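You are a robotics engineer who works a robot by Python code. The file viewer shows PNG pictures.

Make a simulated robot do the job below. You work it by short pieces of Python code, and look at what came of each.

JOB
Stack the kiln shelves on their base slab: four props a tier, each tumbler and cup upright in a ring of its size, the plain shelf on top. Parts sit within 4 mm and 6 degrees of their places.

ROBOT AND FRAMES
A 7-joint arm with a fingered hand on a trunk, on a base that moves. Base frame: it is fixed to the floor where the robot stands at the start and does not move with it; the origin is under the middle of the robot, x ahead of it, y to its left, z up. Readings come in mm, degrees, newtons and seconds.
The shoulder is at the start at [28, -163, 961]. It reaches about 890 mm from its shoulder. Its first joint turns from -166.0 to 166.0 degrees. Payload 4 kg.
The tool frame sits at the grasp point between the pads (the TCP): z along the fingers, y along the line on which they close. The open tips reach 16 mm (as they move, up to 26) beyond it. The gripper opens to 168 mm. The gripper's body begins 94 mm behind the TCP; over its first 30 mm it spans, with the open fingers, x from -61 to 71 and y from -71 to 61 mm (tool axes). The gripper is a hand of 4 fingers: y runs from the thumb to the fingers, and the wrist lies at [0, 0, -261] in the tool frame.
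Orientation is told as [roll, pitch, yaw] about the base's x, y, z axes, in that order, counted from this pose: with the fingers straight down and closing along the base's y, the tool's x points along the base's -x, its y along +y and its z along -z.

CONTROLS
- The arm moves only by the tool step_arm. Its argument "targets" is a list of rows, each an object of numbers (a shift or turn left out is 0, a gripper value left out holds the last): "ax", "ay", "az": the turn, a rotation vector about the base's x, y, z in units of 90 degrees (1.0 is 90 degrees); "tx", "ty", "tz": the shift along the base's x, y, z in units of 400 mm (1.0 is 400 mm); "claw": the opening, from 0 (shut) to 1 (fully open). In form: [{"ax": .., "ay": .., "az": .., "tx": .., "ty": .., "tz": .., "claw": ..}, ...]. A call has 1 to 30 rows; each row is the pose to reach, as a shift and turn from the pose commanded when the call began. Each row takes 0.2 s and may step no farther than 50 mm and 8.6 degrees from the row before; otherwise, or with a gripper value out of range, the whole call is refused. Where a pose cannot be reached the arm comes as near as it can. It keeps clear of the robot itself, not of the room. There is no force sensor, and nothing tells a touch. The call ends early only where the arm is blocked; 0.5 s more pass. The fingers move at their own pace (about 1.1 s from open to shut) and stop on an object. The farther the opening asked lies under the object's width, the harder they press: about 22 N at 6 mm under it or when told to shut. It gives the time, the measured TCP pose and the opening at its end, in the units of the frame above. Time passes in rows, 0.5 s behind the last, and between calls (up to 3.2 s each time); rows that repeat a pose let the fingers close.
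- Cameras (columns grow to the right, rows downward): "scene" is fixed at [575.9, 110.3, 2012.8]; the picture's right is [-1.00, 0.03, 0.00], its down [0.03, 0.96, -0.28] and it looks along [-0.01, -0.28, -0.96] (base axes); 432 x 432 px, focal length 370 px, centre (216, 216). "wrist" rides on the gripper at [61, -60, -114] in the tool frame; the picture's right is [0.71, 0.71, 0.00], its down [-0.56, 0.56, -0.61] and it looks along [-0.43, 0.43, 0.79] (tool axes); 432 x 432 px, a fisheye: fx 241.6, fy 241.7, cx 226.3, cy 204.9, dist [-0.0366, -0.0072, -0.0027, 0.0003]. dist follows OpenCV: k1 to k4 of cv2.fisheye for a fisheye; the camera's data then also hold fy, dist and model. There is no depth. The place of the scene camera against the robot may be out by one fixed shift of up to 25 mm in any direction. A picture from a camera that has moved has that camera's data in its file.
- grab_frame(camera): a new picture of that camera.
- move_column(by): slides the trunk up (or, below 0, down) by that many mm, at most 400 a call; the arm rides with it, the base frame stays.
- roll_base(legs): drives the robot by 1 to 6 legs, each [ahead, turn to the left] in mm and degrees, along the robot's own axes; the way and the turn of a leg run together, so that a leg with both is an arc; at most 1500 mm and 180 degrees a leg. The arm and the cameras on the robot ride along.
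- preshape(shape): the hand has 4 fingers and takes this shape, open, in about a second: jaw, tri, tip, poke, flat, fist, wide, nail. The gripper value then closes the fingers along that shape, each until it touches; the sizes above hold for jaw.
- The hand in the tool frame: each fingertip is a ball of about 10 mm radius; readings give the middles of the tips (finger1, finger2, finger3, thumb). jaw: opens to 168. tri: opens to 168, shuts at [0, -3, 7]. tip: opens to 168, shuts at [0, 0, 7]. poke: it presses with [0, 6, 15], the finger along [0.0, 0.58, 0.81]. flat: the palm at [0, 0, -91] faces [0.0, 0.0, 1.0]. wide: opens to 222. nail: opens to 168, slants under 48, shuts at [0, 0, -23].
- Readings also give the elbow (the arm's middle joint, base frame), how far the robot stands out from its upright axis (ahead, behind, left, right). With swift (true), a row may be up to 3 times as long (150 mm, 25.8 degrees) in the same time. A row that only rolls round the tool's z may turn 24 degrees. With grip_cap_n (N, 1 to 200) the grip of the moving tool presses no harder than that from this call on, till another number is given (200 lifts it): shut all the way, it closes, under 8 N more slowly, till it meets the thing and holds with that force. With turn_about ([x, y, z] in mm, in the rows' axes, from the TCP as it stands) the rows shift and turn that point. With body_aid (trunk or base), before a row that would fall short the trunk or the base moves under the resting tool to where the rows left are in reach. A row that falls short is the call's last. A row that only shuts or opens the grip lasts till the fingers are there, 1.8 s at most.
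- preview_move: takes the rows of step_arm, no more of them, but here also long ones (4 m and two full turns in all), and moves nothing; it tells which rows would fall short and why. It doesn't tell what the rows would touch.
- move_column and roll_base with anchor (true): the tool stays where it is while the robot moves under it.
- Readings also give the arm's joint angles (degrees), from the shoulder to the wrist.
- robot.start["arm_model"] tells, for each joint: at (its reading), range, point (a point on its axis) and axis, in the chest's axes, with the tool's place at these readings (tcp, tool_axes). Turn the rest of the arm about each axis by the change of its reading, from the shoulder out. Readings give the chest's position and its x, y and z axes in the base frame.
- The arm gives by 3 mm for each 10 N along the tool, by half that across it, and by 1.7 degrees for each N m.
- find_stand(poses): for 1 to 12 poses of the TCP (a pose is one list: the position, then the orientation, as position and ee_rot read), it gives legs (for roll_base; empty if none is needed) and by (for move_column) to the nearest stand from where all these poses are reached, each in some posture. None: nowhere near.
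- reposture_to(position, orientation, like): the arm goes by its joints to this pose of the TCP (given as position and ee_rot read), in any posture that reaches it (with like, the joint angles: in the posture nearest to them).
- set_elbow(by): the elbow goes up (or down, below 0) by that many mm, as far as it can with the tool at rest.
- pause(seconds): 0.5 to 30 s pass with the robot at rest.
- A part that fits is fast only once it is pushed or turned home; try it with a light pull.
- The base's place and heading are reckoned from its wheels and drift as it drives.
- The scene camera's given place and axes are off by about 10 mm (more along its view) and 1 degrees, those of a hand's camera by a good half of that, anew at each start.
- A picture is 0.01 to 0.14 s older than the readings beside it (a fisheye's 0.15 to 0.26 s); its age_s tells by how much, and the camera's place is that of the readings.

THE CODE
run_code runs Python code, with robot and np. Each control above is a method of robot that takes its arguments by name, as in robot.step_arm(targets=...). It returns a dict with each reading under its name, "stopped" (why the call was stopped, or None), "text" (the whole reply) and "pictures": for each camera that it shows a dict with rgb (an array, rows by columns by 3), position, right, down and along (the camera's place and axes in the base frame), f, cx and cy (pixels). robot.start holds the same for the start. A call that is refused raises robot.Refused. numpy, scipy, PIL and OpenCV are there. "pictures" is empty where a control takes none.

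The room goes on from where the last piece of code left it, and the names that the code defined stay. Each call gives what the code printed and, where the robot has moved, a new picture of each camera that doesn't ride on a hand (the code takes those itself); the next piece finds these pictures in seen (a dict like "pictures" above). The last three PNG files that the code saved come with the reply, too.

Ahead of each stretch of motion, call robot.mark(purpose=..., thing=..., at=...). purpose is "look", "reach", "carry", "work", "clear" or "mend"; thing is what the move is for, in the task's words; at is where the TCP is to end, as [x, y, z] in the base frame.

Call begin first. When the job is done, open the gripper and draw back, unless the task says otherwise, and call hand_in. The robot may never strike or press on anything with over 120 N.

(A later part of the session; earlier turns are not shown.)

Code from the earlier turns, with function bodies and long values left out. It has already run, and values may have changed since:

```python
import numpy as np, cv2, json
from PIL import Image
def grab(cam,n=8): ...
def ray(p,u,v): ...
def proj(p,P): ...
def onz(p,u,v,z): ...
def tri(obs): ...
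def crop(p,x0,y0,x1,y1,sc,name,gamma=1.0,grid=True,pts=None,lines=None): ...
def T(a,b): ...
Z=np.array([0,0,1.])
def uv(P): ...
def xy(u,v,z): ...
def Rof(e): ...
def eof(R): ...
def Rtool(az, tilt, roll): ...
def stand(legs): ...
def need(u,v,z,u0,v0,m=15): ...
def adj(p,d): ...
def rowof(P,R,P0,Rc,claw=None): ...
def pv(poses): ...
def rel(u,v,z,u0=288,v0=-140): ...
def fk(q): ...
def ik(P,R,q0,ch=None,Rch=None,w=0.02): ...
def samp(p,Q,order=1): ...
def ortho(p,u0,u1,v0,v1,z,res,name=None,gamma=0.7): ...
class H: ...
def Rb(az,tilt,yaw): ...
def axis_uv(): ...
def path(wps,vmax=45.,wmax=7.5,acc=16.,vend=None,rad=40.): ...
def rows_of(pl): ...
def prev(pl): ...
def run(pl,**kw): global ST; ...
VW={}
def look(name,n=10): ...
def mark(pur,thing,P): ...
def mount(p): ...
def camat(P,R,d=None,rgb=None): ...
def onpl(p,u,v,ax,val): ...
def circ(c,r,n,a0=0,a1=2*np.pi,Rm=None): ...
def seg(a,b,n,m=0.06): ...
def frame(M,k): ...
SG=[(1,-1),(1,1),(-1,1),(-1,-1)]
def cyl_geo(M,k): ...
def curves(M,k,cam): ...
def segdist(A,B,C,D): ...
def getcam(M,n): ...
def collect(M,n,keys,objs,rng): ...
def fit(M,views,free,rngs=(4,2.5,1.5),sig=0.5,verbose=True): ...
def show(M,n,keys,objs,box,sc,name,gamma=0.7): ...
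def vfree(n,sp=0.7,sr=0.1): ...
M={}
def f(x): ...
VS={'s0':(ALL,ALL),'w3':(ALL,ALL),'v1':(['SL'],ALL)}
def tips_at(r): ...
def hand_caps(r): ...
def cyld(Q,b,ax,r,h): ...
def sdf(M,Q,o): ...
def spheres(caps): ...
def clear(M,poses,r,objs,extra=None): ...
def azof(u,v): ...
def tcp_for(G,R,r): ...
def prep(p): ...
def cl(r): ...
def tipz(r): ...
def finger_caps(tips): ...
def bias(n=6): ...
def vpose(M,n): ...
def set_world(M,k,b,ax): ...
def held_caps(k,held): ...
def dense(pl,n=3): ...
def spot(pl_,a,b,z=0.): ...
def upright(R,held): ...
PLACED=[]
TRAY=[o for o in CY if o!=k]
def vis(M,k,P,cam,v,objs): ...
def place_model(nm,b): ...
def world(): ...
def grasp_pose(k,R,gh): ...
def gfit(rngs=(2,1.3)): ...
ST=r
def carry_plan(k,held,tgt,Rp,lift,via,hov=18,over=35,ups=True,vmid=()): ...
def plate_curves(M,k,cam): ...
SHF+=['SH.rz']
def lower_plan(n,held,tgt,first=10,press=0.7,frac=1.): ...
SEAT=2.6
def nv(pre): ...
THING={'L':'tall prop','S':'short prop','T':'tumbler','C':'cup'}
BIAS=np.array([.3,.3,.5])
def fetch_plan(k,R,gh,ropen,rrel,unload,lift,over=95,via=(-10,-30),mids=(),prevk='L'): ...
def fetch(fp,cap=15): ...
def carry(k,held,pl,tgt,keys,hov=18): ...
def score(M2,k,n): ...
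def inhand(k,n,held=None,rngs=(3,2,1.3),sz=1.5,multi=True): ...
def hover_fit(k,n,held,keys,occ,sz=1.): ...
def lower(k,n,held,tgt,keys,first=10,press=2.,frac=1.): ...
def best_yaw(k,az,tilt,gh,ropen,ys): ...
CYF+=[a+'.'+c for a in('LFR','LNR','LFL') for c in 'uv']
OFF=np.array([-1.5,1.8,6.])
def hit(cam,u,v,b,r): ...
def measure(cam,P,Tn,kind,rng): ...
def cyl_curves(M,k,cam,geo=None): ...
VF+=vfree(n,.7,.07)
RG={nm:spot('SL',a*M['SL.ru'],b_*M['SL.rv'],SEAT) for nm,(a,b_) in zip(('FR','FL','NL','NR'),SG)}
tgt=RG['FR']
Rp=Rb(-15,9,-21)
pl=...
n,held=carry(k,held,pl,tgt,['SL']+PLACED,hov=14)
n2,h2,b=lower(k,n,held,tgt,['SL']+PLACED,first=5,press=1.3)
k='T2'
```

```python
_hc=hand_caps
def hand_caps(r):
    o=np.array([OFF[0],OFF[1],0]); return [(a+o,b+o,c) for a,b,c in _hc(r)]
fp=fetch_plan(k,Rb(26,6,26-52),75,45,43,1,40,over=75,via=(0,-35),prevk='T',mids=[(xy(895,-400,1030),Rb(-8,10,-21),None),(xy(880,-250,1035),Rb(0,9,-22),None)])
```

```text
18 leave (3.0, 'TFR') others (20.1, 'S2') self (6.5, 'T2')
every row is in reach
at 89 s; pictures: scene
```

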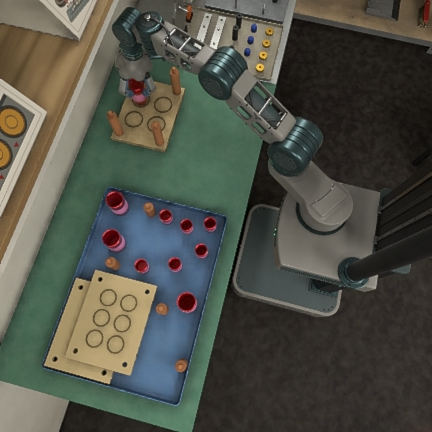

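```python
n,held=fetch(fp,cap=12)
tgt=RG['FL']; Rp=Rb(-8,6,-60)
pl=carry_plan(k,held,tgt,Rp,110,(-5,5),hov=14,over=55,vmid=[(xy(890,-200,1045),Rb(0,6,-52),None),(xy(900,-315,1040),Rp,None)])
```

```text
t 90.2 uv [ 930.3 -442.6  947.5] err [ 1.1  1.5 -0. ] [0.03, 0.03, 0.01] gap 67.2 q [34.6, -15.2, 55.3, 44.9, -6.1, 72.4, -83.9] trunk 2.0  {"joints allow a turn about the tool's z of": [260.0, -120.0]}
t 94.2 uv [854.3  66.7 933.4] err [-0.4  0.7  0.3] [-0.1, -0.06, -0.05] gap 70.4 q [12.0, -46.5, 40.6, 73.9, 1.7, 59.5, -32.6] trunk 2.0  {"joints allow a turn about the tool's z of": [210.0, -140.0]}
t 95.9 uv [853.9  67.  933.3] err [-0.8  1.   0.2] [-0.1, -0.06, 0.05] gap 48.8 q [12.0, -46.5, 40.6, 73.9, 1.6, 59.5, -32.5] trunk 2.0  {"joints allow a turn about the tool's z of": [210.0, -140.0]}
[[32.4, 0.6, 6.6], [0.3, 30.2, 7.3], [-31.4, 0.1, 6.0], [0.2, -34.3, 6.3]]
g_10/T1:43,0.15 g_10/S1:54,0.08 g_10/S2:9,0.10 g_10/C6:76,0.42 g_10/RS:67,0.24
g_10.0 1.54±0.1  g_10.1 0.86±0.1  g_10.2 0.29±0.1  g_10.3 -0.11±0.0  g_10.4 -0.01±0.1  g_10.5 0.03±0.0
 T2 q=0.87 world [858.   67.3 852.6] [-0.2  0.1] | tool: foot [ 3.4 -6.2 80.7] tilt [-3.6  4.7] at tips [-1.3 -0.1]
was 857.6 67.6
16 every row is in reach clear (13.6, 'LFL')
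at 96 s; pictures: scene, a.png
```

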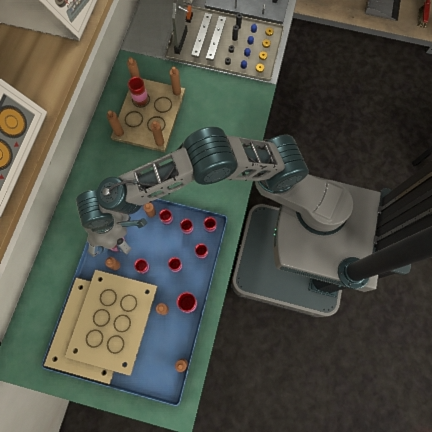

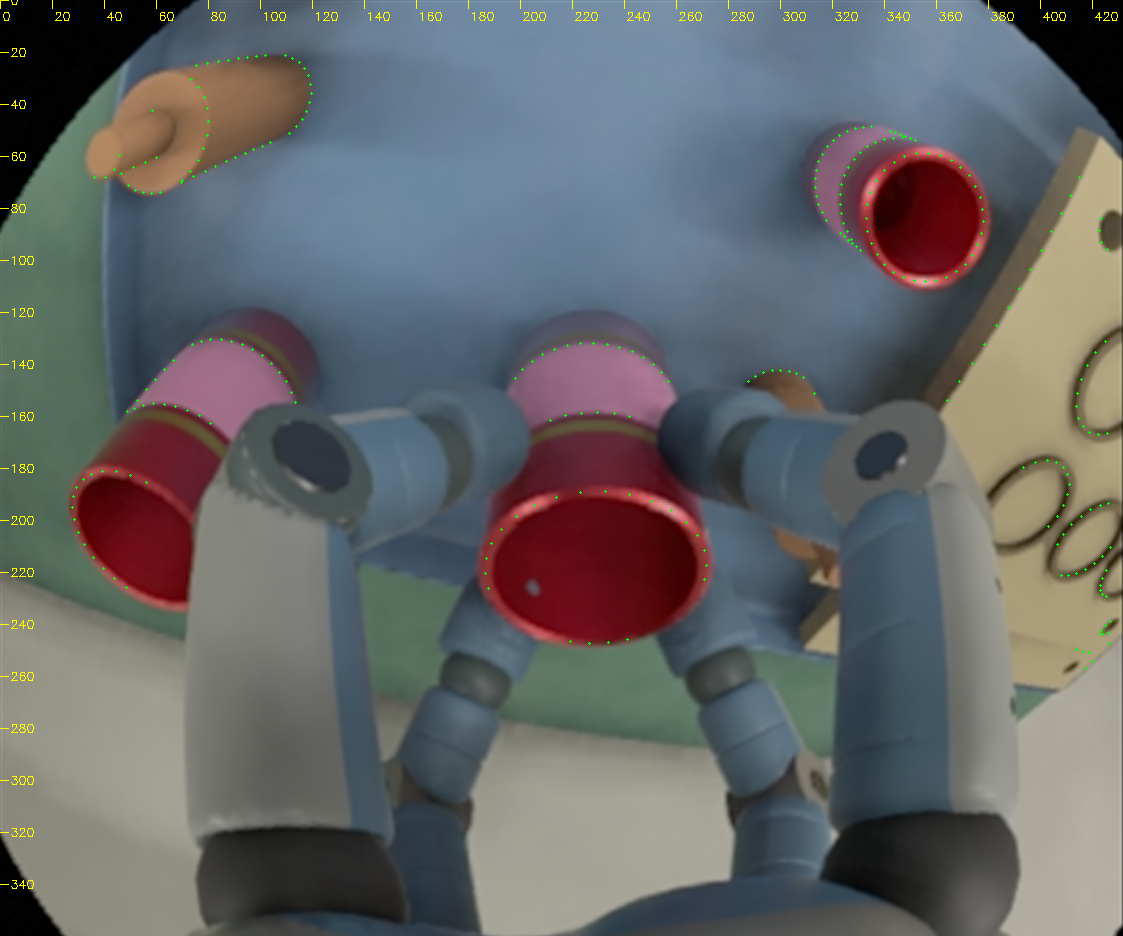

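```python
VS[n]=(TRAY+['RS','PS'],TRAY+['RS','PS']); VF+=vfree(n,.7,.07)
n,held=carry(k,held,pl,tgt,['SL'],hov=14); Image.open('a.png').save('b.png')
assert inhand.q>0.55
n2,h2,b=lower(k,n,held,tgt,['SL'],first=5,press=1.3)
```

```text
t 99.6 uv [ 933.  -361.8  961.9] err [ 0.6  0.8 -1.7] [-0.04, -0.23, 0.06] gap 48.8 q [31.1, -20.2, 48.3, 54.6, -1.6, 71.0, -40.9] trunk 2.0  {"joints allow a turn about the tool's z of": [220.0, -130.0]}
[[32.4, 0.6, 6.6], [0.3, 30.2, 7.3], [-31.4, 0.1, 6.0], [0.2, -34.3, 6.3]]
h_11/SL:105,0.12
h_11.0 1.04±0.2  h_11.1 -1.13±0.3  h_11.2 1.64±0.3  h_11.3 -0.01±0.1  h_11.4 0.00±0.1  h_11.5 -0.05±0.1
 T2 q=0.79 world [ 936.  -364.1  883.3] [-0.3  0.2] | tool: foot [ 3.  -5.9 80.5] tilt [-3.3  4.7] at tips [-1.3  0.2]
foot-target [ 2.2 -0.6 14.2] [-0.3  0.2 57.3]
4 every row is in reach
t 100.7 uv [ 930.8 -362.   950.4] err [0.2 0.3 2.3] [0.13, 0.07, -0.06] gap 48.8 q [31.2, -20.2, 49.4, 55.5, -2.2, 69.7, -40.6] trunk 2.0  {"joints allow a turn about the tool's z of": [220.0, -130.0]}
[[32.4, 0.6, 6.6], [0.3, 30.2, 7.3], [-31.4, 0.1, 6.0], [0.2, -34.3, 6.3]]
d_12/SL:100,0.11
d_12.0 0.74±0.2  d_12.1 -1.32±0.2  d_12.2 -0.12±0.3  d_12.3 0.00±0.1  d_12.4 -0.02±0.1  d_12.5 0.01±0.1
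 T2 q=0.78 world [ 934.1 -363.4  868.4] [ 0.2 -0.4] | tool: foot [ 3.1 -5.5 81.1] tilt [-3.6  4.5] at tips [-1.6  0.4]
foot-target [ 0.3  0.  -0.7] [ 0.2 -0.4 57.3]
at 101 s; pictures: scene, b.png, a.png
```

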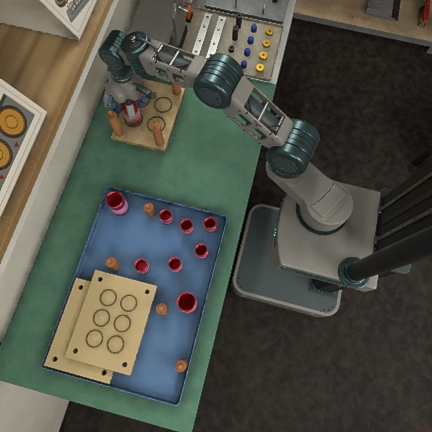

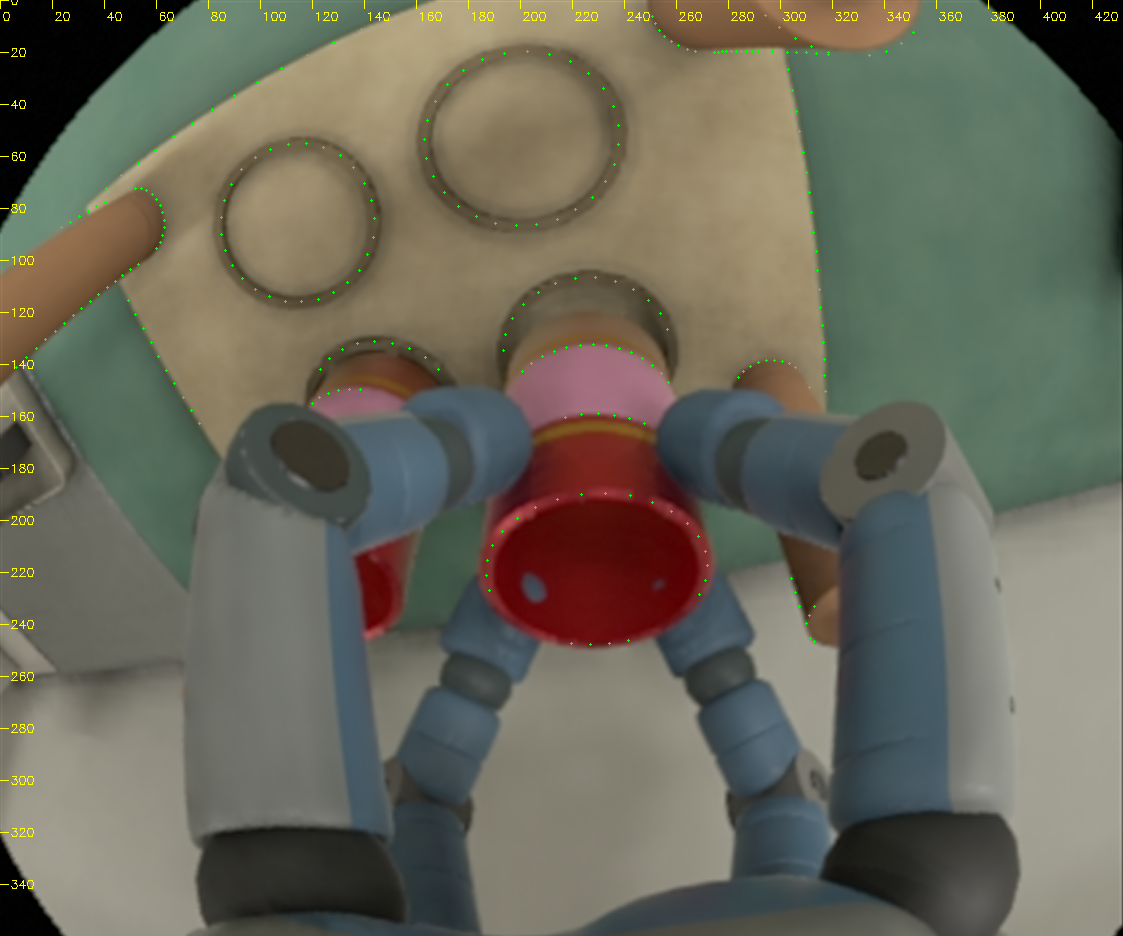

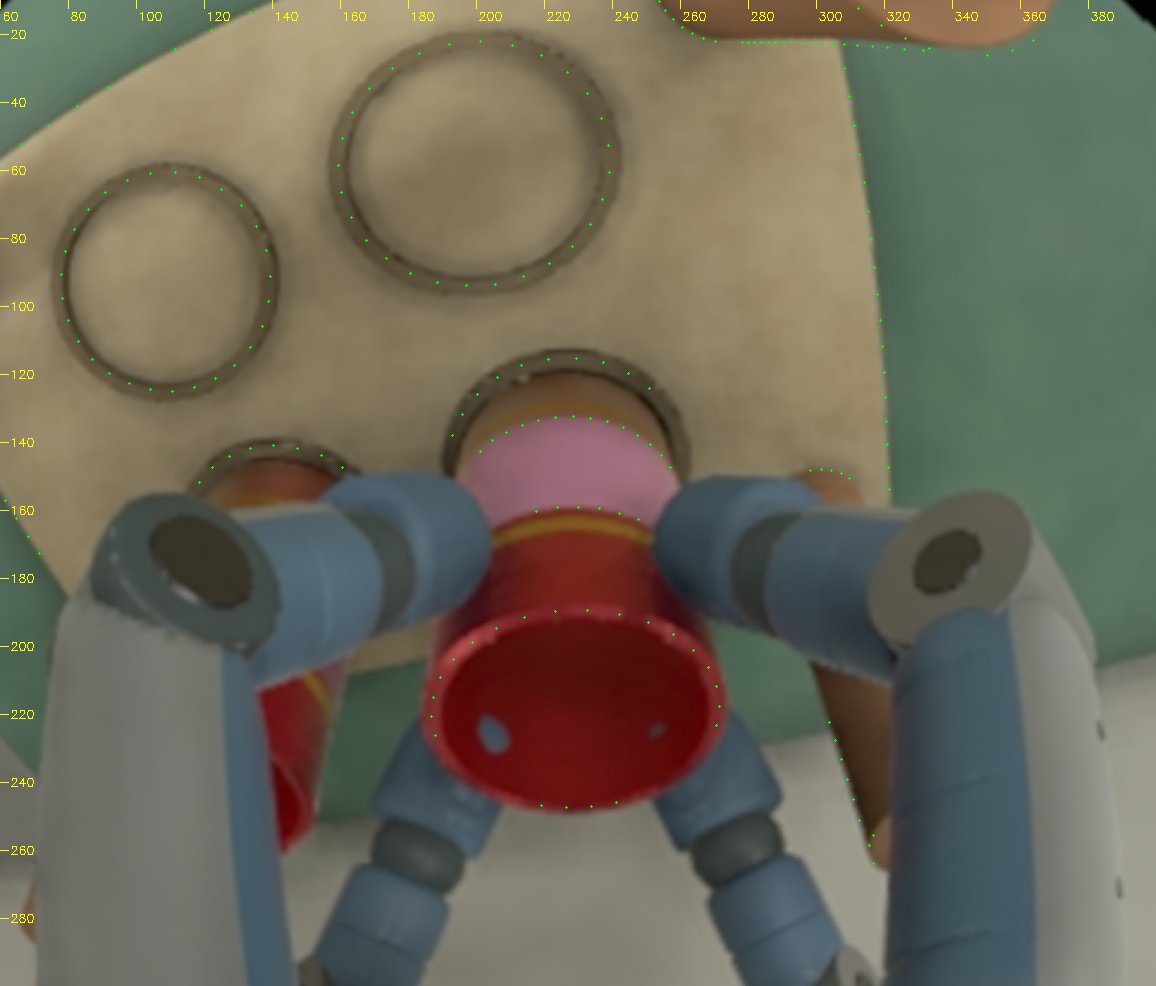

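```python
place_model('TFL',[*b[:2],M['SL.z']+SEAT]); VS[n]=(['SL']+PLACED[:5],PLACED[:5]); VF+=vfree(n,.7,.07); CYF+=['LNL.u','LNL.v','TFR.u','TFR.v']
def fetch_plan(k,R,gh,ropen,rrel,unload,lift,over=95,via=(-10,-30),mids=(),prevk='L',liftuv=(0,0)):
    Pg=grasp_pose(k,R,gh)-BIAS; P1=H.P+Z*unload
    rel_=([(P1,H.R,H.claw)] if unload>1.5 else [])+[(P1 if unload>1.5 else H.P,H.R,cl(rrel))]; P1=rel_[-1][0]
    sv=(H.P,H.claw); H.P,H.claw=P1,cl(rrel)
    pl=path([(P1+xy(*liftuv,lift),H.R,None,30)]+list(mids)+[(Pg+Z*over+xy(*via,0),R,cl(ropen)),(Pg+Z*min(45,over-25),R,None,30),(Pg,R,None,18)],rad=30)
    dn=dense(pl); n=len(dn)//2
    c=[clear(M,dn[:n],None,[o for o in world() if o!=fetch_plan.last]),clear(M,dn[:n],None,[fetch_plan.last]),clear(M,dn[n:],None,[o for o in world() if o!=k]),clear(M,dn[n:],None,[k])]
    print(len(pl),'leave',c[0],c[1],'others',c[2],'self',c[3]); H.P,H.claw=sv
    t=prev(rel_+pl); print(t); return dict(rel=rel_,pl=pl,k=k,lift=P1+xy(*liftuv,lift),prevk=prevk,ok=('every' in t) and len(pl)<=30 and c[0][0]>3 and c[1][0]>0 and c[2][0]>3 and c[3][0]>2)
_pm=place_model
def place_model(nm,b): _pm(nm,b); fetch_plan.last=nm
fetch_plan.last='TFL'
k='T3'
fp=fetch_plan(k,Rb(0,0,-12),75,45,42,1,50,over=75,via=(10,-35),prevk='T',mids=[(xy(905,-340,1035),Rb(-8,6,-58),None)])
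assert fp['ok']
n,held=fetch(fp,cap=12)
tgt=RG['NR']; Rp=Rb(0,0,-62)
pl=carry_plan(k,held,tgt,Rp,90,(-8,8),hov=14,over=60,vmid=[(xy(735,-290,1035),Rb(0,0,-55),None),(xy(785,-405,1035),Rp,None)])
```

```text
21 leave (9.0, 'LFL') (3.2, 'TFL') others (25.6, 'S3') self (6.8, 'T3')
every row is in reach
t 101.8 uv [ 931.2 -361.3  949.2] err [0.5 1.  1.1] [0.13, 0.07, -0.06] gap 64.0 q [31.3, -20.2, 49.4, 55.6, -2.2, 69.6, -40.6] trunk 2.0  {"joints allow a turn about the tool's z of": [220.0, -130.0]}
t 106.5 uv [596.9 192.2 933.9] err [0.8 0.7 0.6] [0.05, 0.09, -0.2] gap 69.6 q [2.6, -70.3, 24.9, 99.5, -0.3, 55.7, -11.5] trunk 2.0  {"joints allow a turn about the tool's z of": [180.0, -160.0]}
t 108.1 uv [596.8 192.4 933.8] err [0.6 0.9 0.5] [0.14, 0.04, -0.2] gap 46.4 q [2.6, -70.3, 24.9, 99.5, -0.3, 55.7, -11.5] trunk 2.0  {"joints allow a turn about the tool's z of": [180.0, -160.0]}
[[30.9, 0.1, 6.5], [0.3, 33.7, 7.3], [-31.5, -0.4, 6.3], [0.1, -30.8, 6.2]]
g_13/T1:25,0.22 g_13/S1:11,0.22 g_13/S3:28,0.26 g_13/C1:20,0.52 g_13/C2:32,0.22 g_13/C4:76,0.14 g_13/C5:36,0.26 g_13/RS:122,0.08 g_13/PS:13,0.18
g_13.0 -1.08±0.1  g_13.1 0.40±0.1  g_13.2 -0.05±0.2  g_13.3 -0.04±0.0  g_13.4 0.04±0.0  g_13.5 0.05±0.0
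 T3 q=0.90 world [598.8 193.7 852.1] [-0.1  0.5] | tool: foot [-2.7  1.3 81. ] tilt [0.4 0.5] at tips [-2.2  1.9]
was 598.2 193.3
21 every row is in reach clear (14.0, 'LNR')
at 108 s; pictures: scene, a.png
```

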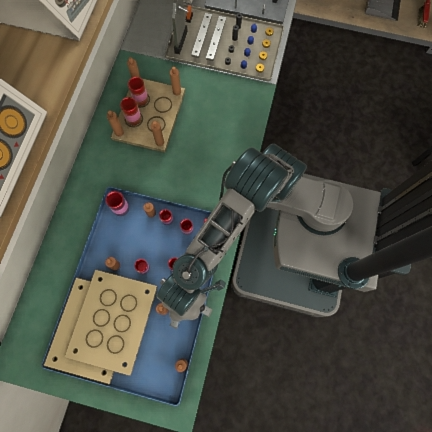

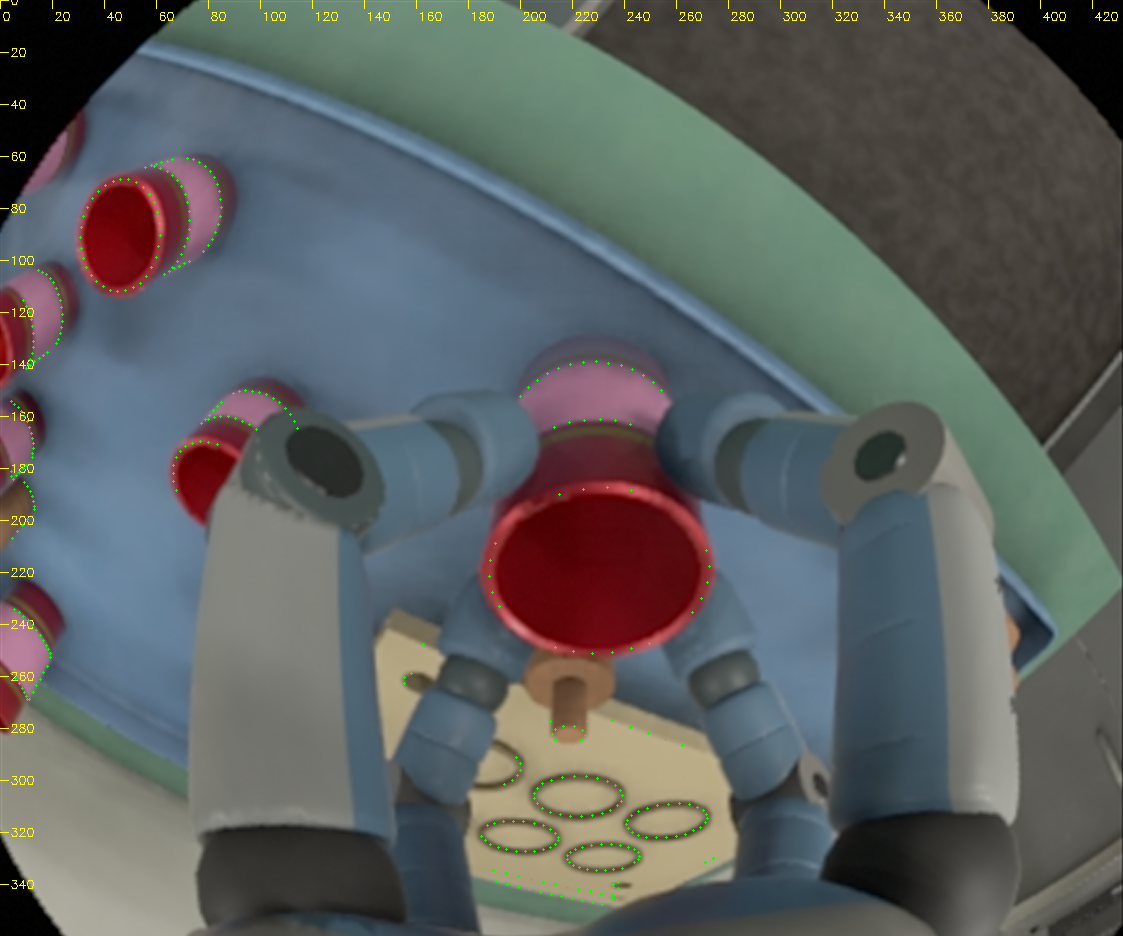

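```python
VS[n]=(TRAY+['RS','PS'],TRAY+['RS','PS']); VF+=vfree(n,.7,.07)
n,held=carry(k,held,pl,tgt,['SL'],hov=14); Image.open('a.png').save('b.png')
assert inhand.q>0.55
n2,h2,b=lower(k,n,held,tgt,['SL'],first=5,press=1.3)
```

```text
t 112.8 uv [ 849.6 -441.8  962.7] err [ 0.7 -0.3 -0.9] [0.08, 0.19, 0.2] gap 46.0 q [42.4, -23.7, 42.6, 64.1, -1.6, 73.4, -46.9] trunk 2.0  {"joints allow a turn about the tool's z of": [230.0, -190.0]}
[[30.9, 0.1, 6.5], [0.1, 32.9, 7.8], [-32.7, -0.2, 6.3], [0.1, -30.8, 6.2]]
h_14/SL:61,0.13
h_14.0 0.40±0.3  h_14.1 -0.00±0.3  h_14.2 0.34±0.5  h_14.3 0.01±0.1  h_14.4 0.00±0.1  h_14.5 -0.06±0.1
 T3 q=0.64 world [ 852.6 -443.   880.9] [0.1 0.5] | tool: foot [-2.5  0.7 82.6] tilt [0.8 0.6] at tips [-1.4  1.5]
foot-target [ 0.7 -0.9 11.8] [ 0.1  0.5 57.3]
4 every row is in reach
t 114.1 uv [ 850.  -439.3  954.1] err [1.9 2.1 3.6] [-0.06, -0.13, 0.19] gap 46.4 q [42.8, -23.7, 43.0, 65.6, -3.5, 71.3, -45.5] trunk 2.0  {"joints allow a turn about the tool's z of": [230.0, -190.0]}
[[30.9, 0.1, 6.5], [0.1, 32.9, 7.8], [-32.6, -0.3, 5.5], [0.1, -30.8, 6.2]]
d_15/SL:58,0.12
d_15.0 -0.03±0.2  d_15.1 -1.33±0.3  d_15.2 -0.79±0.5  d_15.3 -0.03±0.1  d_15.4 0.00±0.1  d_15.5 -0.03±0.1
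 T3 q=0.78 world [ 853.8 -442.   868. ] [ 0.1 -0.1] | tool: foot [-3.1  1.2 85. ] tilt [0.6 0.9] at tips [-2.4  2.5]
foot-target [ 1.9  0.1 -1.1] [ 0.1 -0.1 57.3]
at 114 s; pictures: scene, b.png, a.png
```

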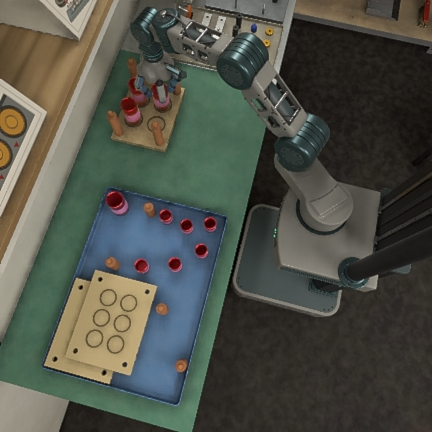

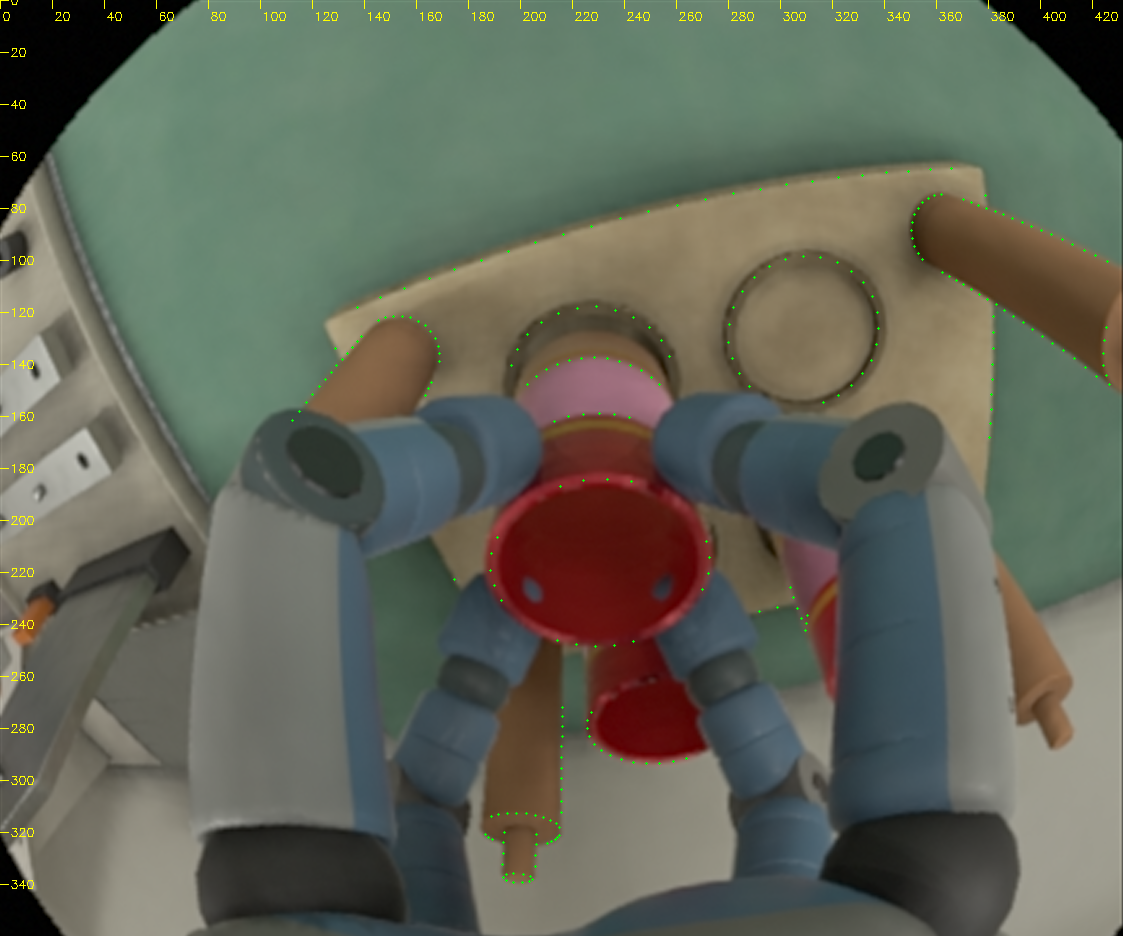

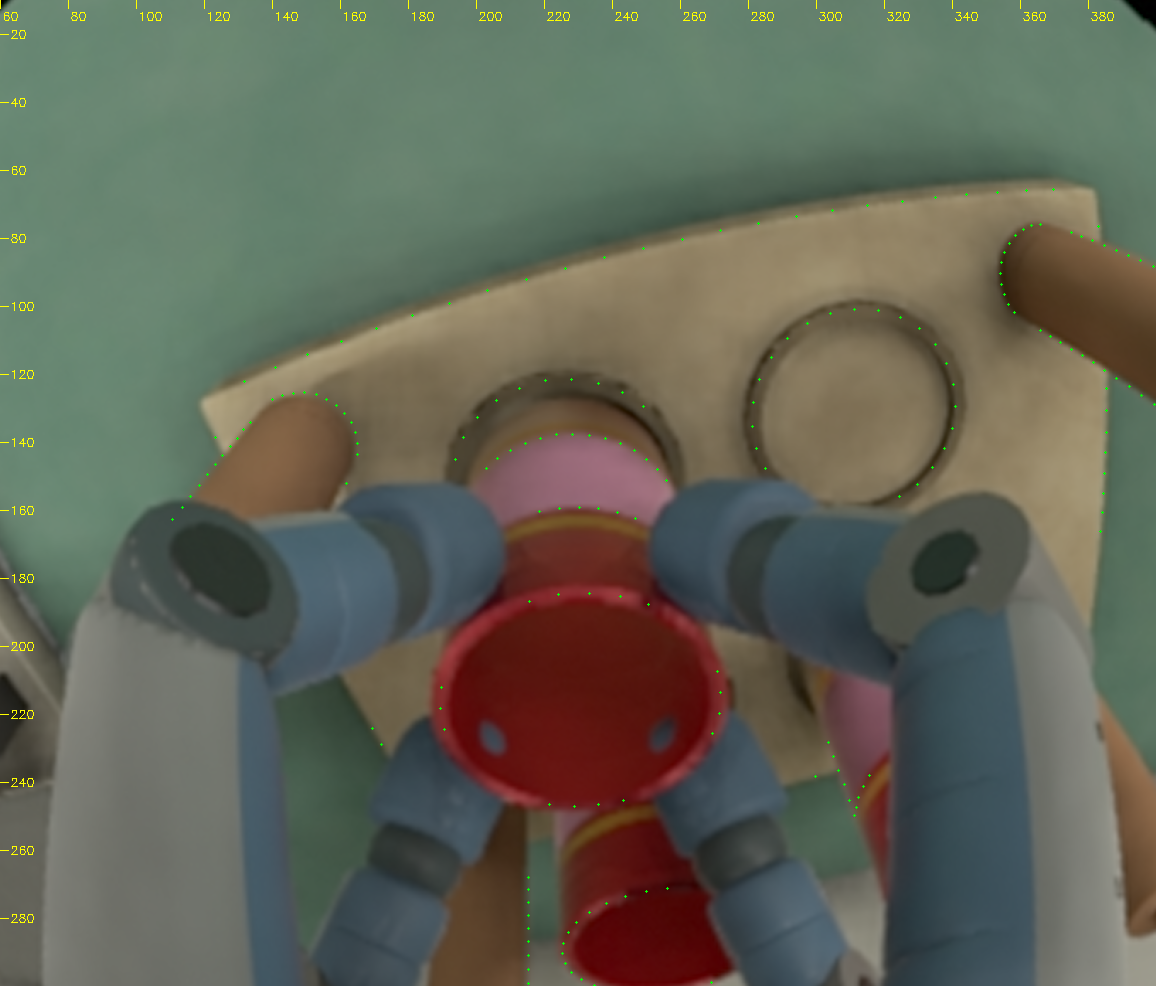

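```python
def release(k,nm,h2,rrel,unload,keys,ztop,tgt):
    mark('clear',THING[k[0]],H.P+Z*50); P1=H.P+Z*unload
    run(([(P1,H.R,H.claw)] if unload>1.5 else [])+[(P1 if unload>1.5 else H.P,H.R,cl(rrel))])
    n=nv('r'); p=look(n); h3,b,ax=hover_fit(k,n,h2,keys,PLACED,sz=2.); print('free: foot-target',uv(b-tgt),uv(ax)*57.3)
    show(inhand.M,n,keys+[k],[k]+PLACED,(130,70,330,280),5,'a.png'); place_model(nm,[*b[:2],ztop]); return n,b,ax
n3,b,ax=release(k,'TNR',h2,42,2.5,['SL'],M['SL.z']+SEAT,tgt)
```

```text
t 115.3 uv [ 848.6 -441.1  952. ] err [ 0.5  0.2 -1. ] [-0.06, -0.13, 0.19] gap 64.4 q [42.9, -23.8, 42.8, 65.9, -3.6, 71.3, -45.5] trunk 2.0  {"joints allow a turn about the tool's z of": [230.0, -190.0]}
r_16/SL:57,0.10
r_16.0 0.07±0.2  r_16.1 -0.83±0.3  r_16.2 0.47±0.5  r_16.3 -0.00±0.1  r_16.4 0.00±0.1  r_16.5 -0.03±0.1
 T3 q=0.81 world [ 853.8 -442.6  867.7] [0.1 0.3] | tool: foot [-3.9  2.2 84.8] tilt [1.  1.2] at tips [-2.6  3.8]
free: foot-target [ 2.  -0.5 -1.4] [ 0.1  0.3 57.3]
at 115 s; pictures: scene, a.png
```

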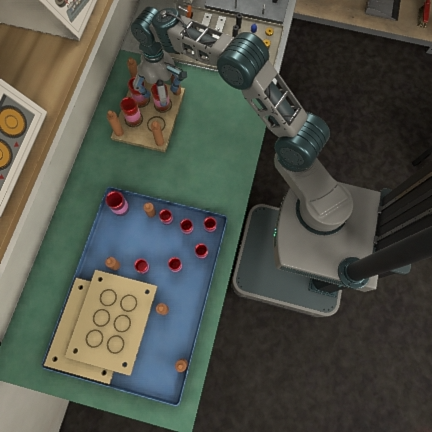

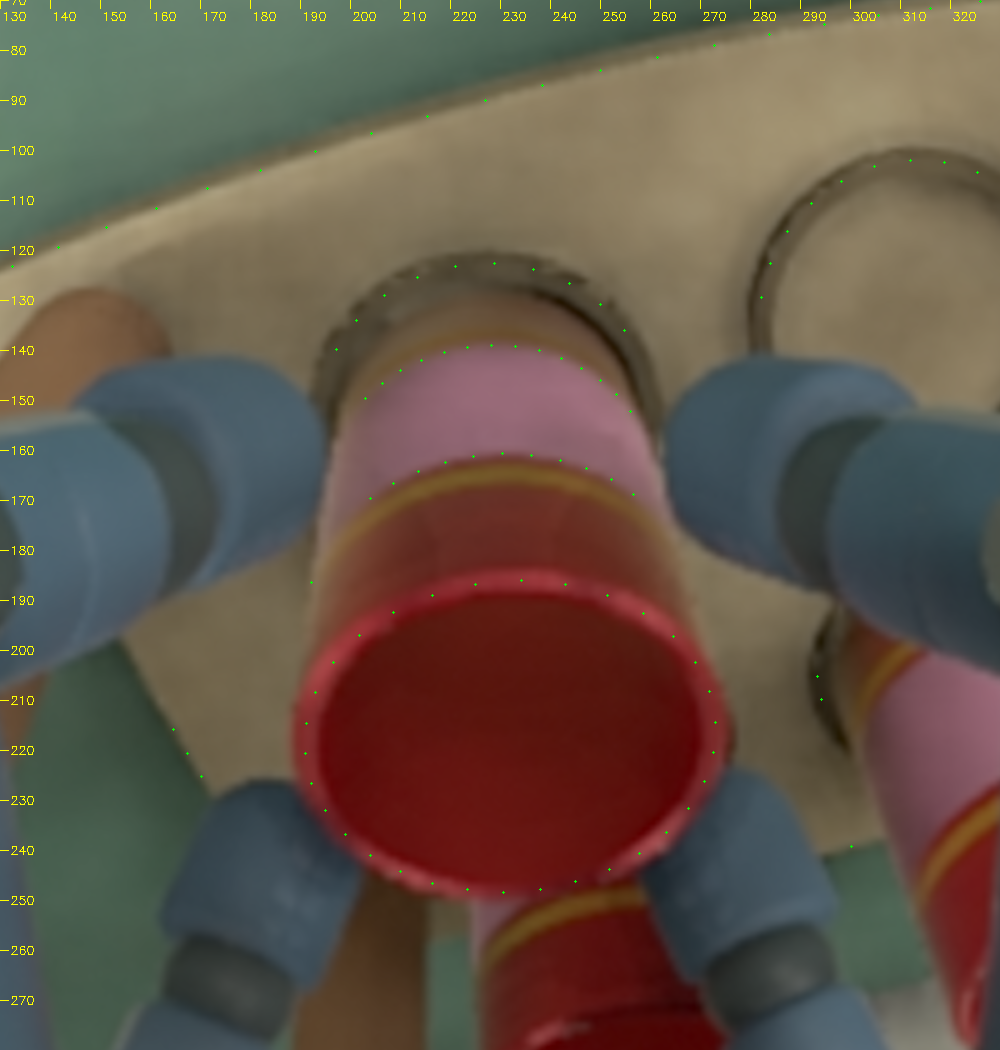

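```python
def fetch_plan(k,R,gh,ropen,lift,over=75,via=(-10,-30),mids=(),liftuv=(0,0)):
    Pg=grasp_pose(k,R,gh)-BIAS; P1=H.P+xy(*liftuv,lift)
    pl=path([(P1,H.R,None,30)]+list(mids)+[(Pg+Z*over+xy(*via,0),R,cl(ropen)),(Pg+Z*min(45,over-25),R,None,30),(Pg,R,None,18)],rad=30)
    dn=dense(pl); n=len(dn)//2
    c=[clear(M,dn[:n],None,[o for o in world() if o!=fetch_plan.last]),clear(M,dn[:n],None,[fetch_plan.last]),clear(M,dn[n:],None,[o for o in world() if o!=k]),clear(M,dn[n:],None,[k])]
    print(len(pl),'leave',c[0],c[1],'others',c[2],'self',c[3])
    t=prev(pl); print(t); return dict(pl=pl,k=k,ok=('every' in t) and len(pl)<=30 and c[0][0]>2 and c[1][0]>-1 and c[2][0]>3 and c[3][0]>2)
fetch_plan.last='TNR'
def fetch(fp,cap=15):
    k=fp['k']; pl=fp['pl']; mark('reach',THING[k[0]],pl[-1][0]); run(pl); run([(pl[-1][0],pl[-1][1],0.)]*2,grip_cap_n=cap); print(ST['fingertips'])
    n=nv('g'); p=look(n); prep(p); oth=[o for o in world() if o!=k]
    fit(M,{n:(oth,world())},vfree(n,1.,.1),verbose=2); held=inhand(k,n,sz=1.5); p['held']=(k,held); print('was',round(M[k+'.u'],1),round(M[k+'.v'],1))
    TRAY.remove(k); show(inhand.M,n,world()+[k],world()+[k],(0,0,432,360),2.2,'g.png'); return n,held
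k='T1'
fp=fetch_plan(k,Rb(0,0,-30),74,45,80,over=80,via=(0,-35),mids=[(xy(850,-250,1030),Rb(0,0,-45),None)])
assert fp['ok']
n,held=fetch(fp,cap=15)
tgt=RG['NL']; Rp=Rb(0,0,-35)
pl=carry_plan(k,held,tgt,Rp,150,(2,5),hov=14,over=115)
pl=carry_plan(k,held,tgt,Rp,100,(2,0),hov=14,over=50,vmid=[(xy(890,-250,1045),Rp,None),(xy(880,-335,1045),Rp,None)])
```

```text
17 leave (11.0, 'TFR') (1.7, 'TNR') others (36.1, 'LNL') self (6.8, 'T1')
every row is in reach
t 119.1 uv [883.9 -49.  933.1] err [ 2.2 -0.2  0.8] [-0.07, 0.07, 0.2] gap 69.7 q [20.1, -42.5, 44.7, 66.6, -0.1, 68.7, -39.2] trunk 2.0  {"joints allow a turn about the tool's z of": [220.0, -130.0]}
t 120.8 uv [883.9 -49.  933. ] err [ 2.2 -0.2  0.7] [-0.07, 0.07, 0.2] gap 47.4 q [20.1, -42.6, 44.7, 66.7, -0.1, 68.6, -39.1] trunk 2.0  {"joints allow a turn about the tool's z of": [220.0, -130.0]}
[[32.6, 0.4, 5.7], [0.4, 30.3, 6.1], [-30.4, 0.3, 5.9], [0.4, -32.5, 6.0]]
g_17/S1:68,0.20 g_17/S2:42,0.20 g_17/C1:4,0.96 g_17/C6:22,0.29 g_17/LFL:20,0.15 g_17/SL:18,0.17 g_17/RS:8,0.14 g_17/PS:12,0.05
g_17.0 -0.19±0.1  g_17.1 0.25±0.1  g_17.2 0.01±0.1  g_17.3 0.04±0.0  g_17.4 0.00±0.1  g_17.5 0.01±0.0
 T1 q=0.84 world [884.2 -48.5 852.4] [-0.   0.9] | tool: foot [-0.9 -0.2 80.1] tilt [0.5 0.7] at tips [-0.2  0.8]
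was 884.1 -47.7
17 every row is in reach clear (8.8, 'LNL')
14 every row is in reach clear (12.1, 'TFL')
at 121 s; pictures: scene, g.png
```

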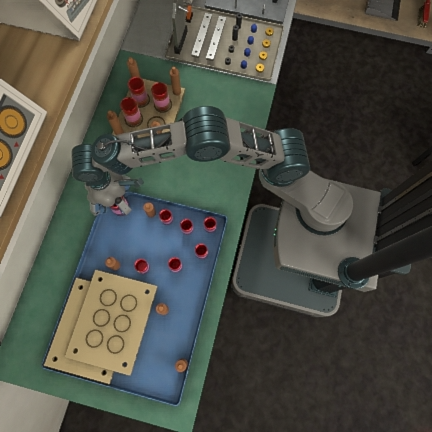

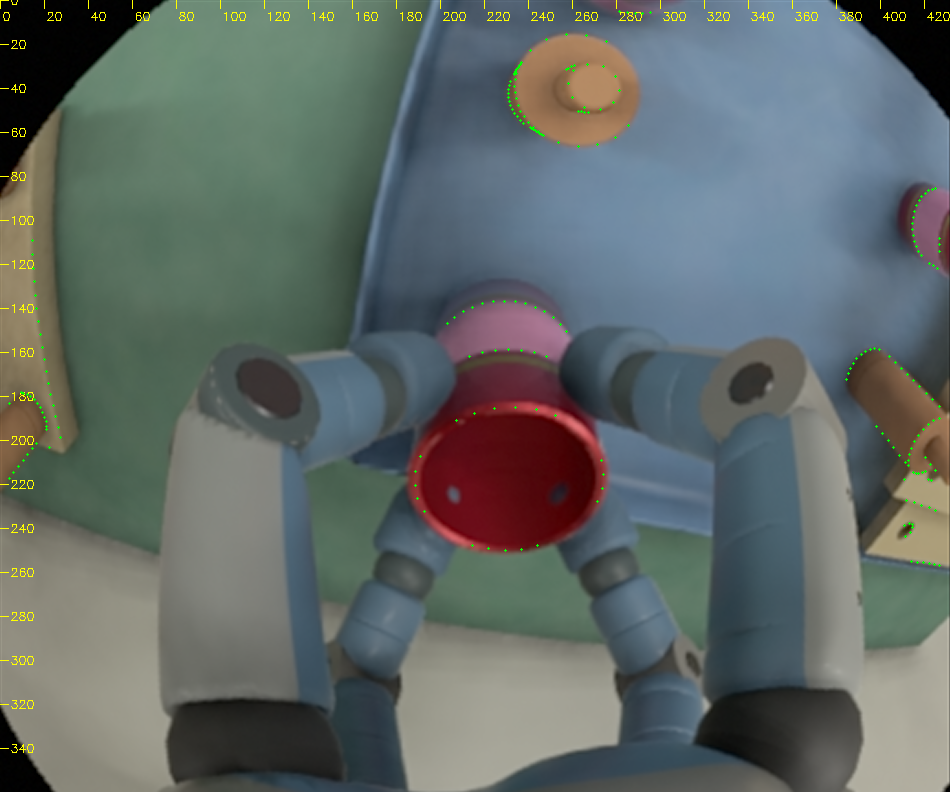

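```python
n,held=carry(k,held,pl,tgt,['SL'],hov=14); Image.open('a.png').save('b.png')
assert inhand.q>0.55
n2,h2,b=lower(k,n,held,tgt,['SL'],first=5,press=1.3)
e=uv(b-tgt); assert np.hypot(*e[:2])<2.5 and e[2]<0.8
n3,b,ax=release(k,'TNL',h2,42,1,['SL'],M['SL.z']+SEAT,tgt)
```

```text
t 124.1 uv [ 854.4 -360.8  962.2] err [ 1.7  1.9 -0.5] [0.04, 0.36, -0.3] gap 47.3 q [41.9, -32.1, 38.6, 71.1, -2.2, 70.7, -64.0] trunk 2.0  {"joints allow a turn about the tool's z of": [250.0, -110.0]}
[[32.6, 0.4, 5.7], [0.4, 30.3, 6.1], [-30.4, 0.3, 5.9], [0.4, -32.5, 6.0]]
h_18/SL:43,0.14
h_18.0 -0.05±0.3  h_18.1 -2.11±0.5  h_18.2 1.38±0.7  h_18.3 -0.05±0.1  h_18.4 0.01±0.1  h_18.5 -0.02±0.1
 T1 q=0.75 world [ 854.7 -363.7  883.7] [0.5 0.5] | tool: foot [-1.1 -0.9 79.9] tilt [0.7 1.2] at tips [-0.3  0.6]
foot-target [ 1.1 -1.8 14.6] [ 0.5  0.5 57.3]
4 every row is in reach
t 125.2 uv [ 851.4 -360.1  948.7] err [0.5 1.6 1.9] [0.04, -0.02, -0.21] gap 47.4 q [42.9, -32.8, 38.7, 73.9, -3.8, 67.3, -62.9] trunk 2.0  {"joints allow a turn about the tool's z of": [250.0, -180.0]}
[[32.6, 0.4, 5.7], [0.4, 30.3, 6.1], [-30.4, 0.3, 5.9], [0.4, -32.5, 6.0]]
d_19/SL:41,0.18
d_19.0 -0.36±0.3  d_19.1 -2.25±0.4  d_19.2 -0.25±0.6  d_19.3 -0.03±0.1  d_19.4 0.01±0.1  d_19.5 -0.07±0.1
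 T1 q=0.71 world [ 853.9 -360.8  868.5] [-0.3 -0.6] | tool: foot [-0.9 -0.3 80.2] tilt [0.4 0.8] at tips [-0.4  0.8]
foot-target [ 0.3  1.  -0.6] [-0.3 -0.6 57.3]
t 126.4 uv [ 853.  -360.3  947.6] err [2.1 1.4 0.8] [0.13, 0.19, -0.21] gap 66.2 q [42.9, -32.8, 38.7, 74.0, -3.8, 67.1, -62.9] trunk 2.0  {"joints allow a turn about the tool's z of": [250.0, -180.0]}
r_20/SL:39,0.15
r_20.0 -0.95±0.3  r_20.1 -2.06±0.4  r_20.2 -0.43±0.5  r_20.3 -0.03±0.1  r_20.4 0.01±0.1  r_20.5 -0.06±0.1
 T1 q=0.69 world [ 854.1 -360.7  868.3] [-0.  0.] | tool: foot [-0.9  0.5 79. ] tilt [0.7 1.4] at tips [-0.1  2.2]
free: foot-target [ 0.5  1.1 -0.8] [-0.   0.  57.3]
at 126 s; pictures: scene, b.png, a.png
```

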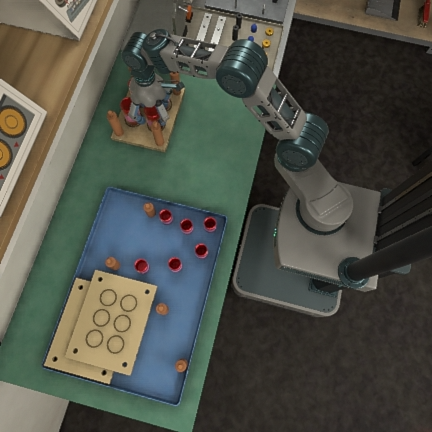

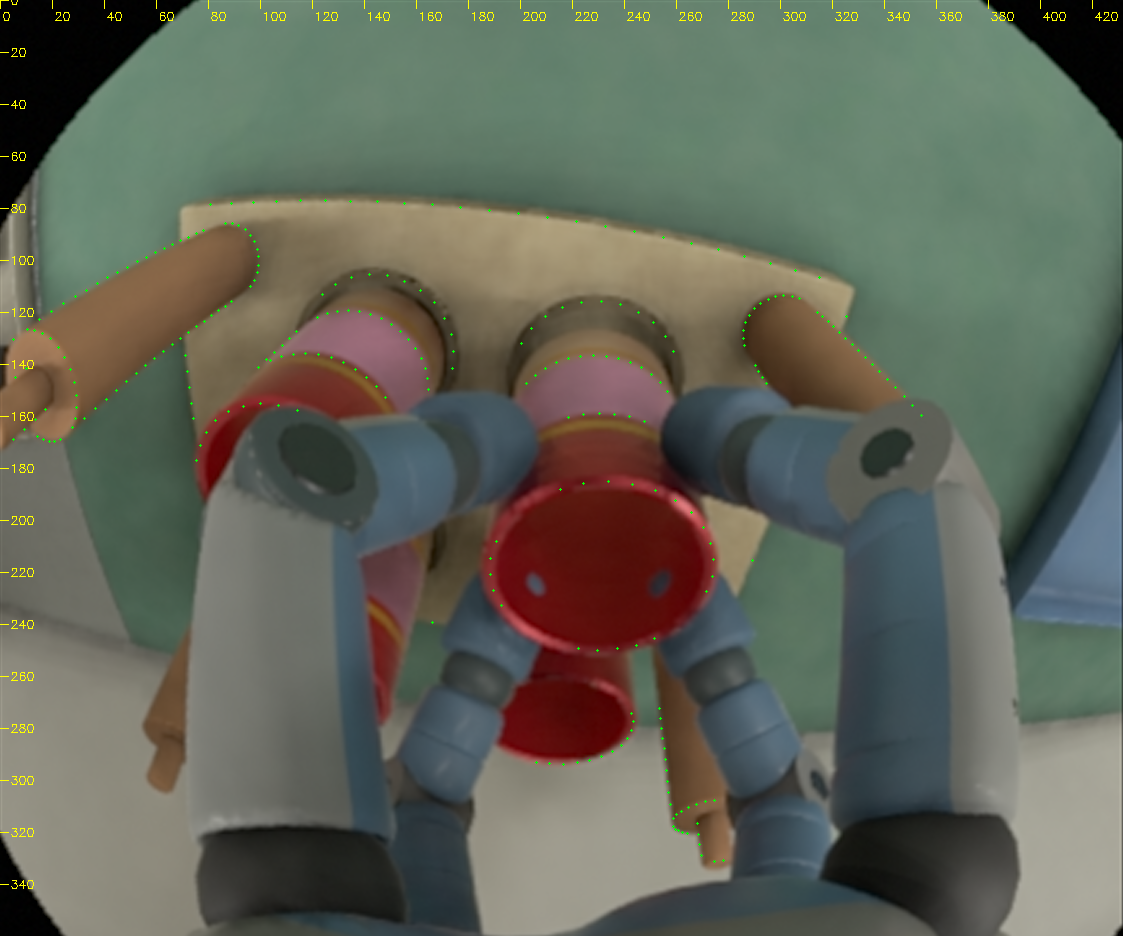

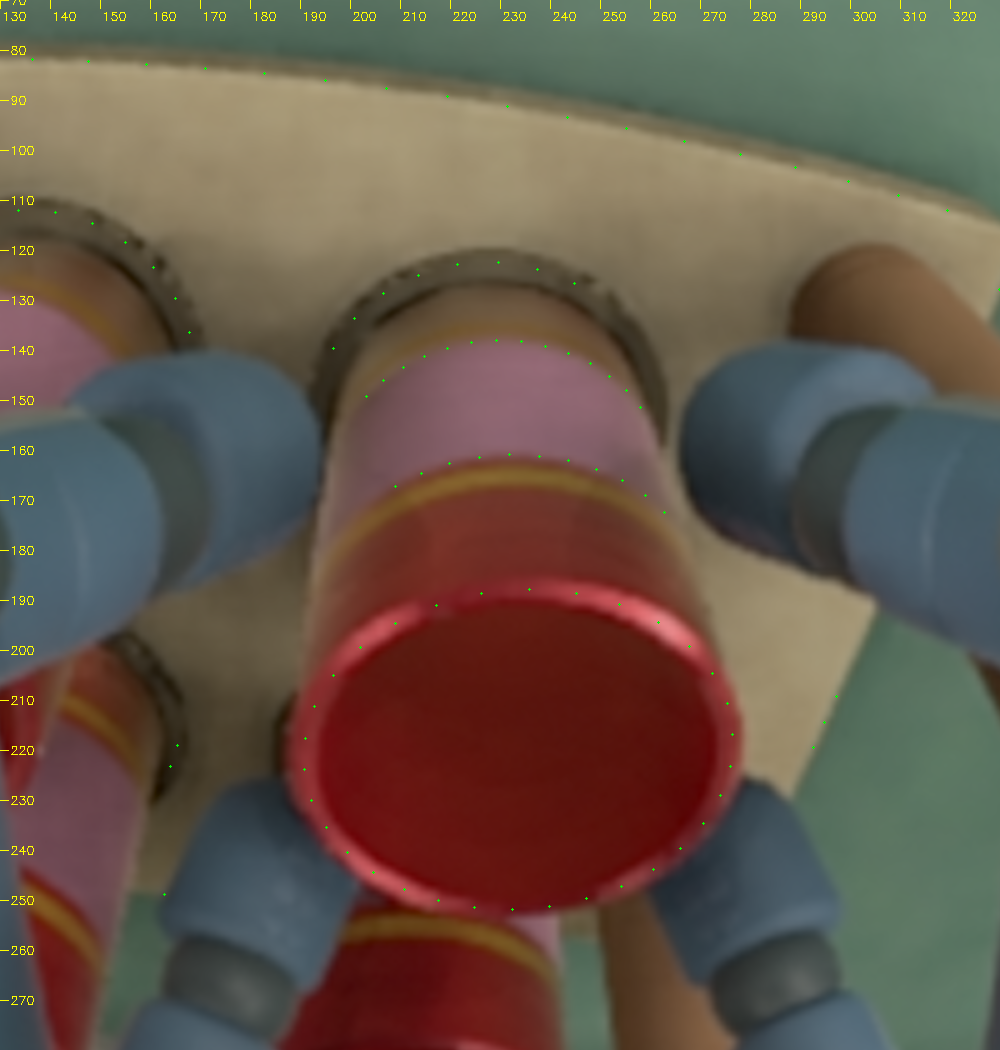

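```python
for q in ('h_18','d_19'): VS[q]=(['SL']+PLACED[:7],PLACED[:7]); VF+=vfree(q,.7,.07)
for q in ('h_14',): VS[q]=(['SL']+PLACED[:6],PLACED[:6]); VF+=vfree(q,.7,.07)
VS['h_8']=(['SL']+PLACED[:4],PLACED[:4]); VF+=vfree('h_8',.7,.07)
CYF+=['TFL.u','TFL.v','TNR.u','TNR.v']
gfit((2,1.3))
for a,sg in zip(('LFR','LFL','LNL','LNR'),SG): print(a,np.array([M[a+'.u'],M[a+'.v']])-uv(spot('SL',sg[0]*M['pu'],sg[1]*M['pv']))[:2],round(fit.sd[a+'.u'],2))
print([(d,round(M[d],2)) for d in SHF])
print([(n,uv([M[n+'.%d'%i] for i in range(3)]).round(1).tolist(),round(M[n+'.5'],2)) for n in VS if n[0] in 'hd'])
a=M['RS.a']; Rk=Rb(90+a,7.6,90+a); Pk=spot('RS',0,-30,2)
a=M['SL.a']; Rp=Rb(-90+a,7.6,-90+a); Pp=spot('SL',0,30,SEAT+104.7+12)
pl=path([(H.P+Z*80,H.R,None,30),(xy(830,-200,1030),Rb(0,0,-10),1.),(Pk+Z*70,Rk,1.),(Pk,Rk,None)])
print(len(pl),prev(pl))
seq=[(Pk+Z*70,Rk,1.),(Pk,Rk,1.),(Pk+Z*90+xy(-10,-10,0),Rk,1.),(xy(780,60,1030),Rb(30,7.6,30),1.),(xy(800,-150,1030),Rb(-40,7.6,-40),1.),(Pp+Z*45+xy(-20,30,0),Rp,1.),(Pp+Z*25,Rp,1.),(Pp,Rp,1.)]
print(prev(pl[:-3:2]+seq))
q=np.array(ST['joint angles'])
for P,R,_ in seq: q,e=ik(P,R,q); print(q,round(e,1))
crop(VW['g_17'],370,140,432,270,9,'a.png',0.6)
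```

```text
cam [2.44, -4.7, 2.36, 0.2, -0.11, 0.7] [np.float64(0.4), np.float64(0.4), np.float64(0.3)] [('SL.u', 892.0), ('SL.v', -402.0), ('SL.z', 867.2), ('SL.a', -1.1), ('floor', 853.4), ('RS.z', 890.6), ('PS.z', 878.4), ('L.h', 104.7), ('S.h', 59.2)]
LFR [ 0.7 -0.7] 0.52
LFL [0.1 0. ] 0.56
LNL [0.5 0.2] 0.4
LNR [-0.6 -0.2] 0.42
[('pu', 72.2), ('pv', 102.07), ('SH.hu', 95.5), ('SH.hv', 125.24), ('SH.ru', 31.05), ('SH.rv', 58.11), ('SH.rr', 22.3), ('SH.hr', 6.84), ('RS.u', 795.72), ('RS.v', 289.32), ('RS.z', 890.65), ('RS.a', -1.26), ('PS.u', 847.78), ('PS.v', 324.51), ('PS.z', 878.39), ('PS.a', -1.21), ('SH.rz', 1.61)]
[('h1', [-0.2, 0.4, -0.9], 0.0), ('d1', [-0.1, -0.2, -0.0], 0.0), ('h2', [-0.2, 1.2, 0.6], 0.01), ('h_2', [-0.1, 0.4, -0.2], 0.02), ('d_3', [0.2, -0.2, -1.0], 0.01), ('h_5', [-0.2, 0.4, -0.2], 0.02), ('h_11', [1.0, -0.6, 1.5], -0.06), ('h_18', [0.3, -1.4, 1.7], 0.03), ('d_19', [0.2, -1.8, -0.4], -0.04), ('h_14', [0.1, 0.4, -0.1], -0.01), ('h_8', [-0.4, 0.0, -1.2], -0.04)]
22 every row is in reach
every row is in reach
[  -4.9  -40.1   54.7   43.6  -21.8   75.3 -114. ] 0.0
[  -0.   -47.2   60.8   46.4  -13.2   66.7 -120.6] 0.0
[  -3.4  -41.9   49.9   48.3  -21.8   75.4 -113.6] 0.0
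[ 18.  -58.9  21.4  85.1   3.   66.  -83.5] 0.0
[ 29.4 -52.4  14.3  95.3  16.5  65.9 -43.9] 0.0
[ 22.1 -19.7  36.   62.7  40.   78.2 -42.3] 0.1
[ 15.4  -7.8  44.7  52.1  43.9  79.1 -51.6] 0.1
[ 17.5  -8.3  41.6  62.2  26.8  73.2 -35.5] 0.0
at 126 s; pictures: scene, a.png
```

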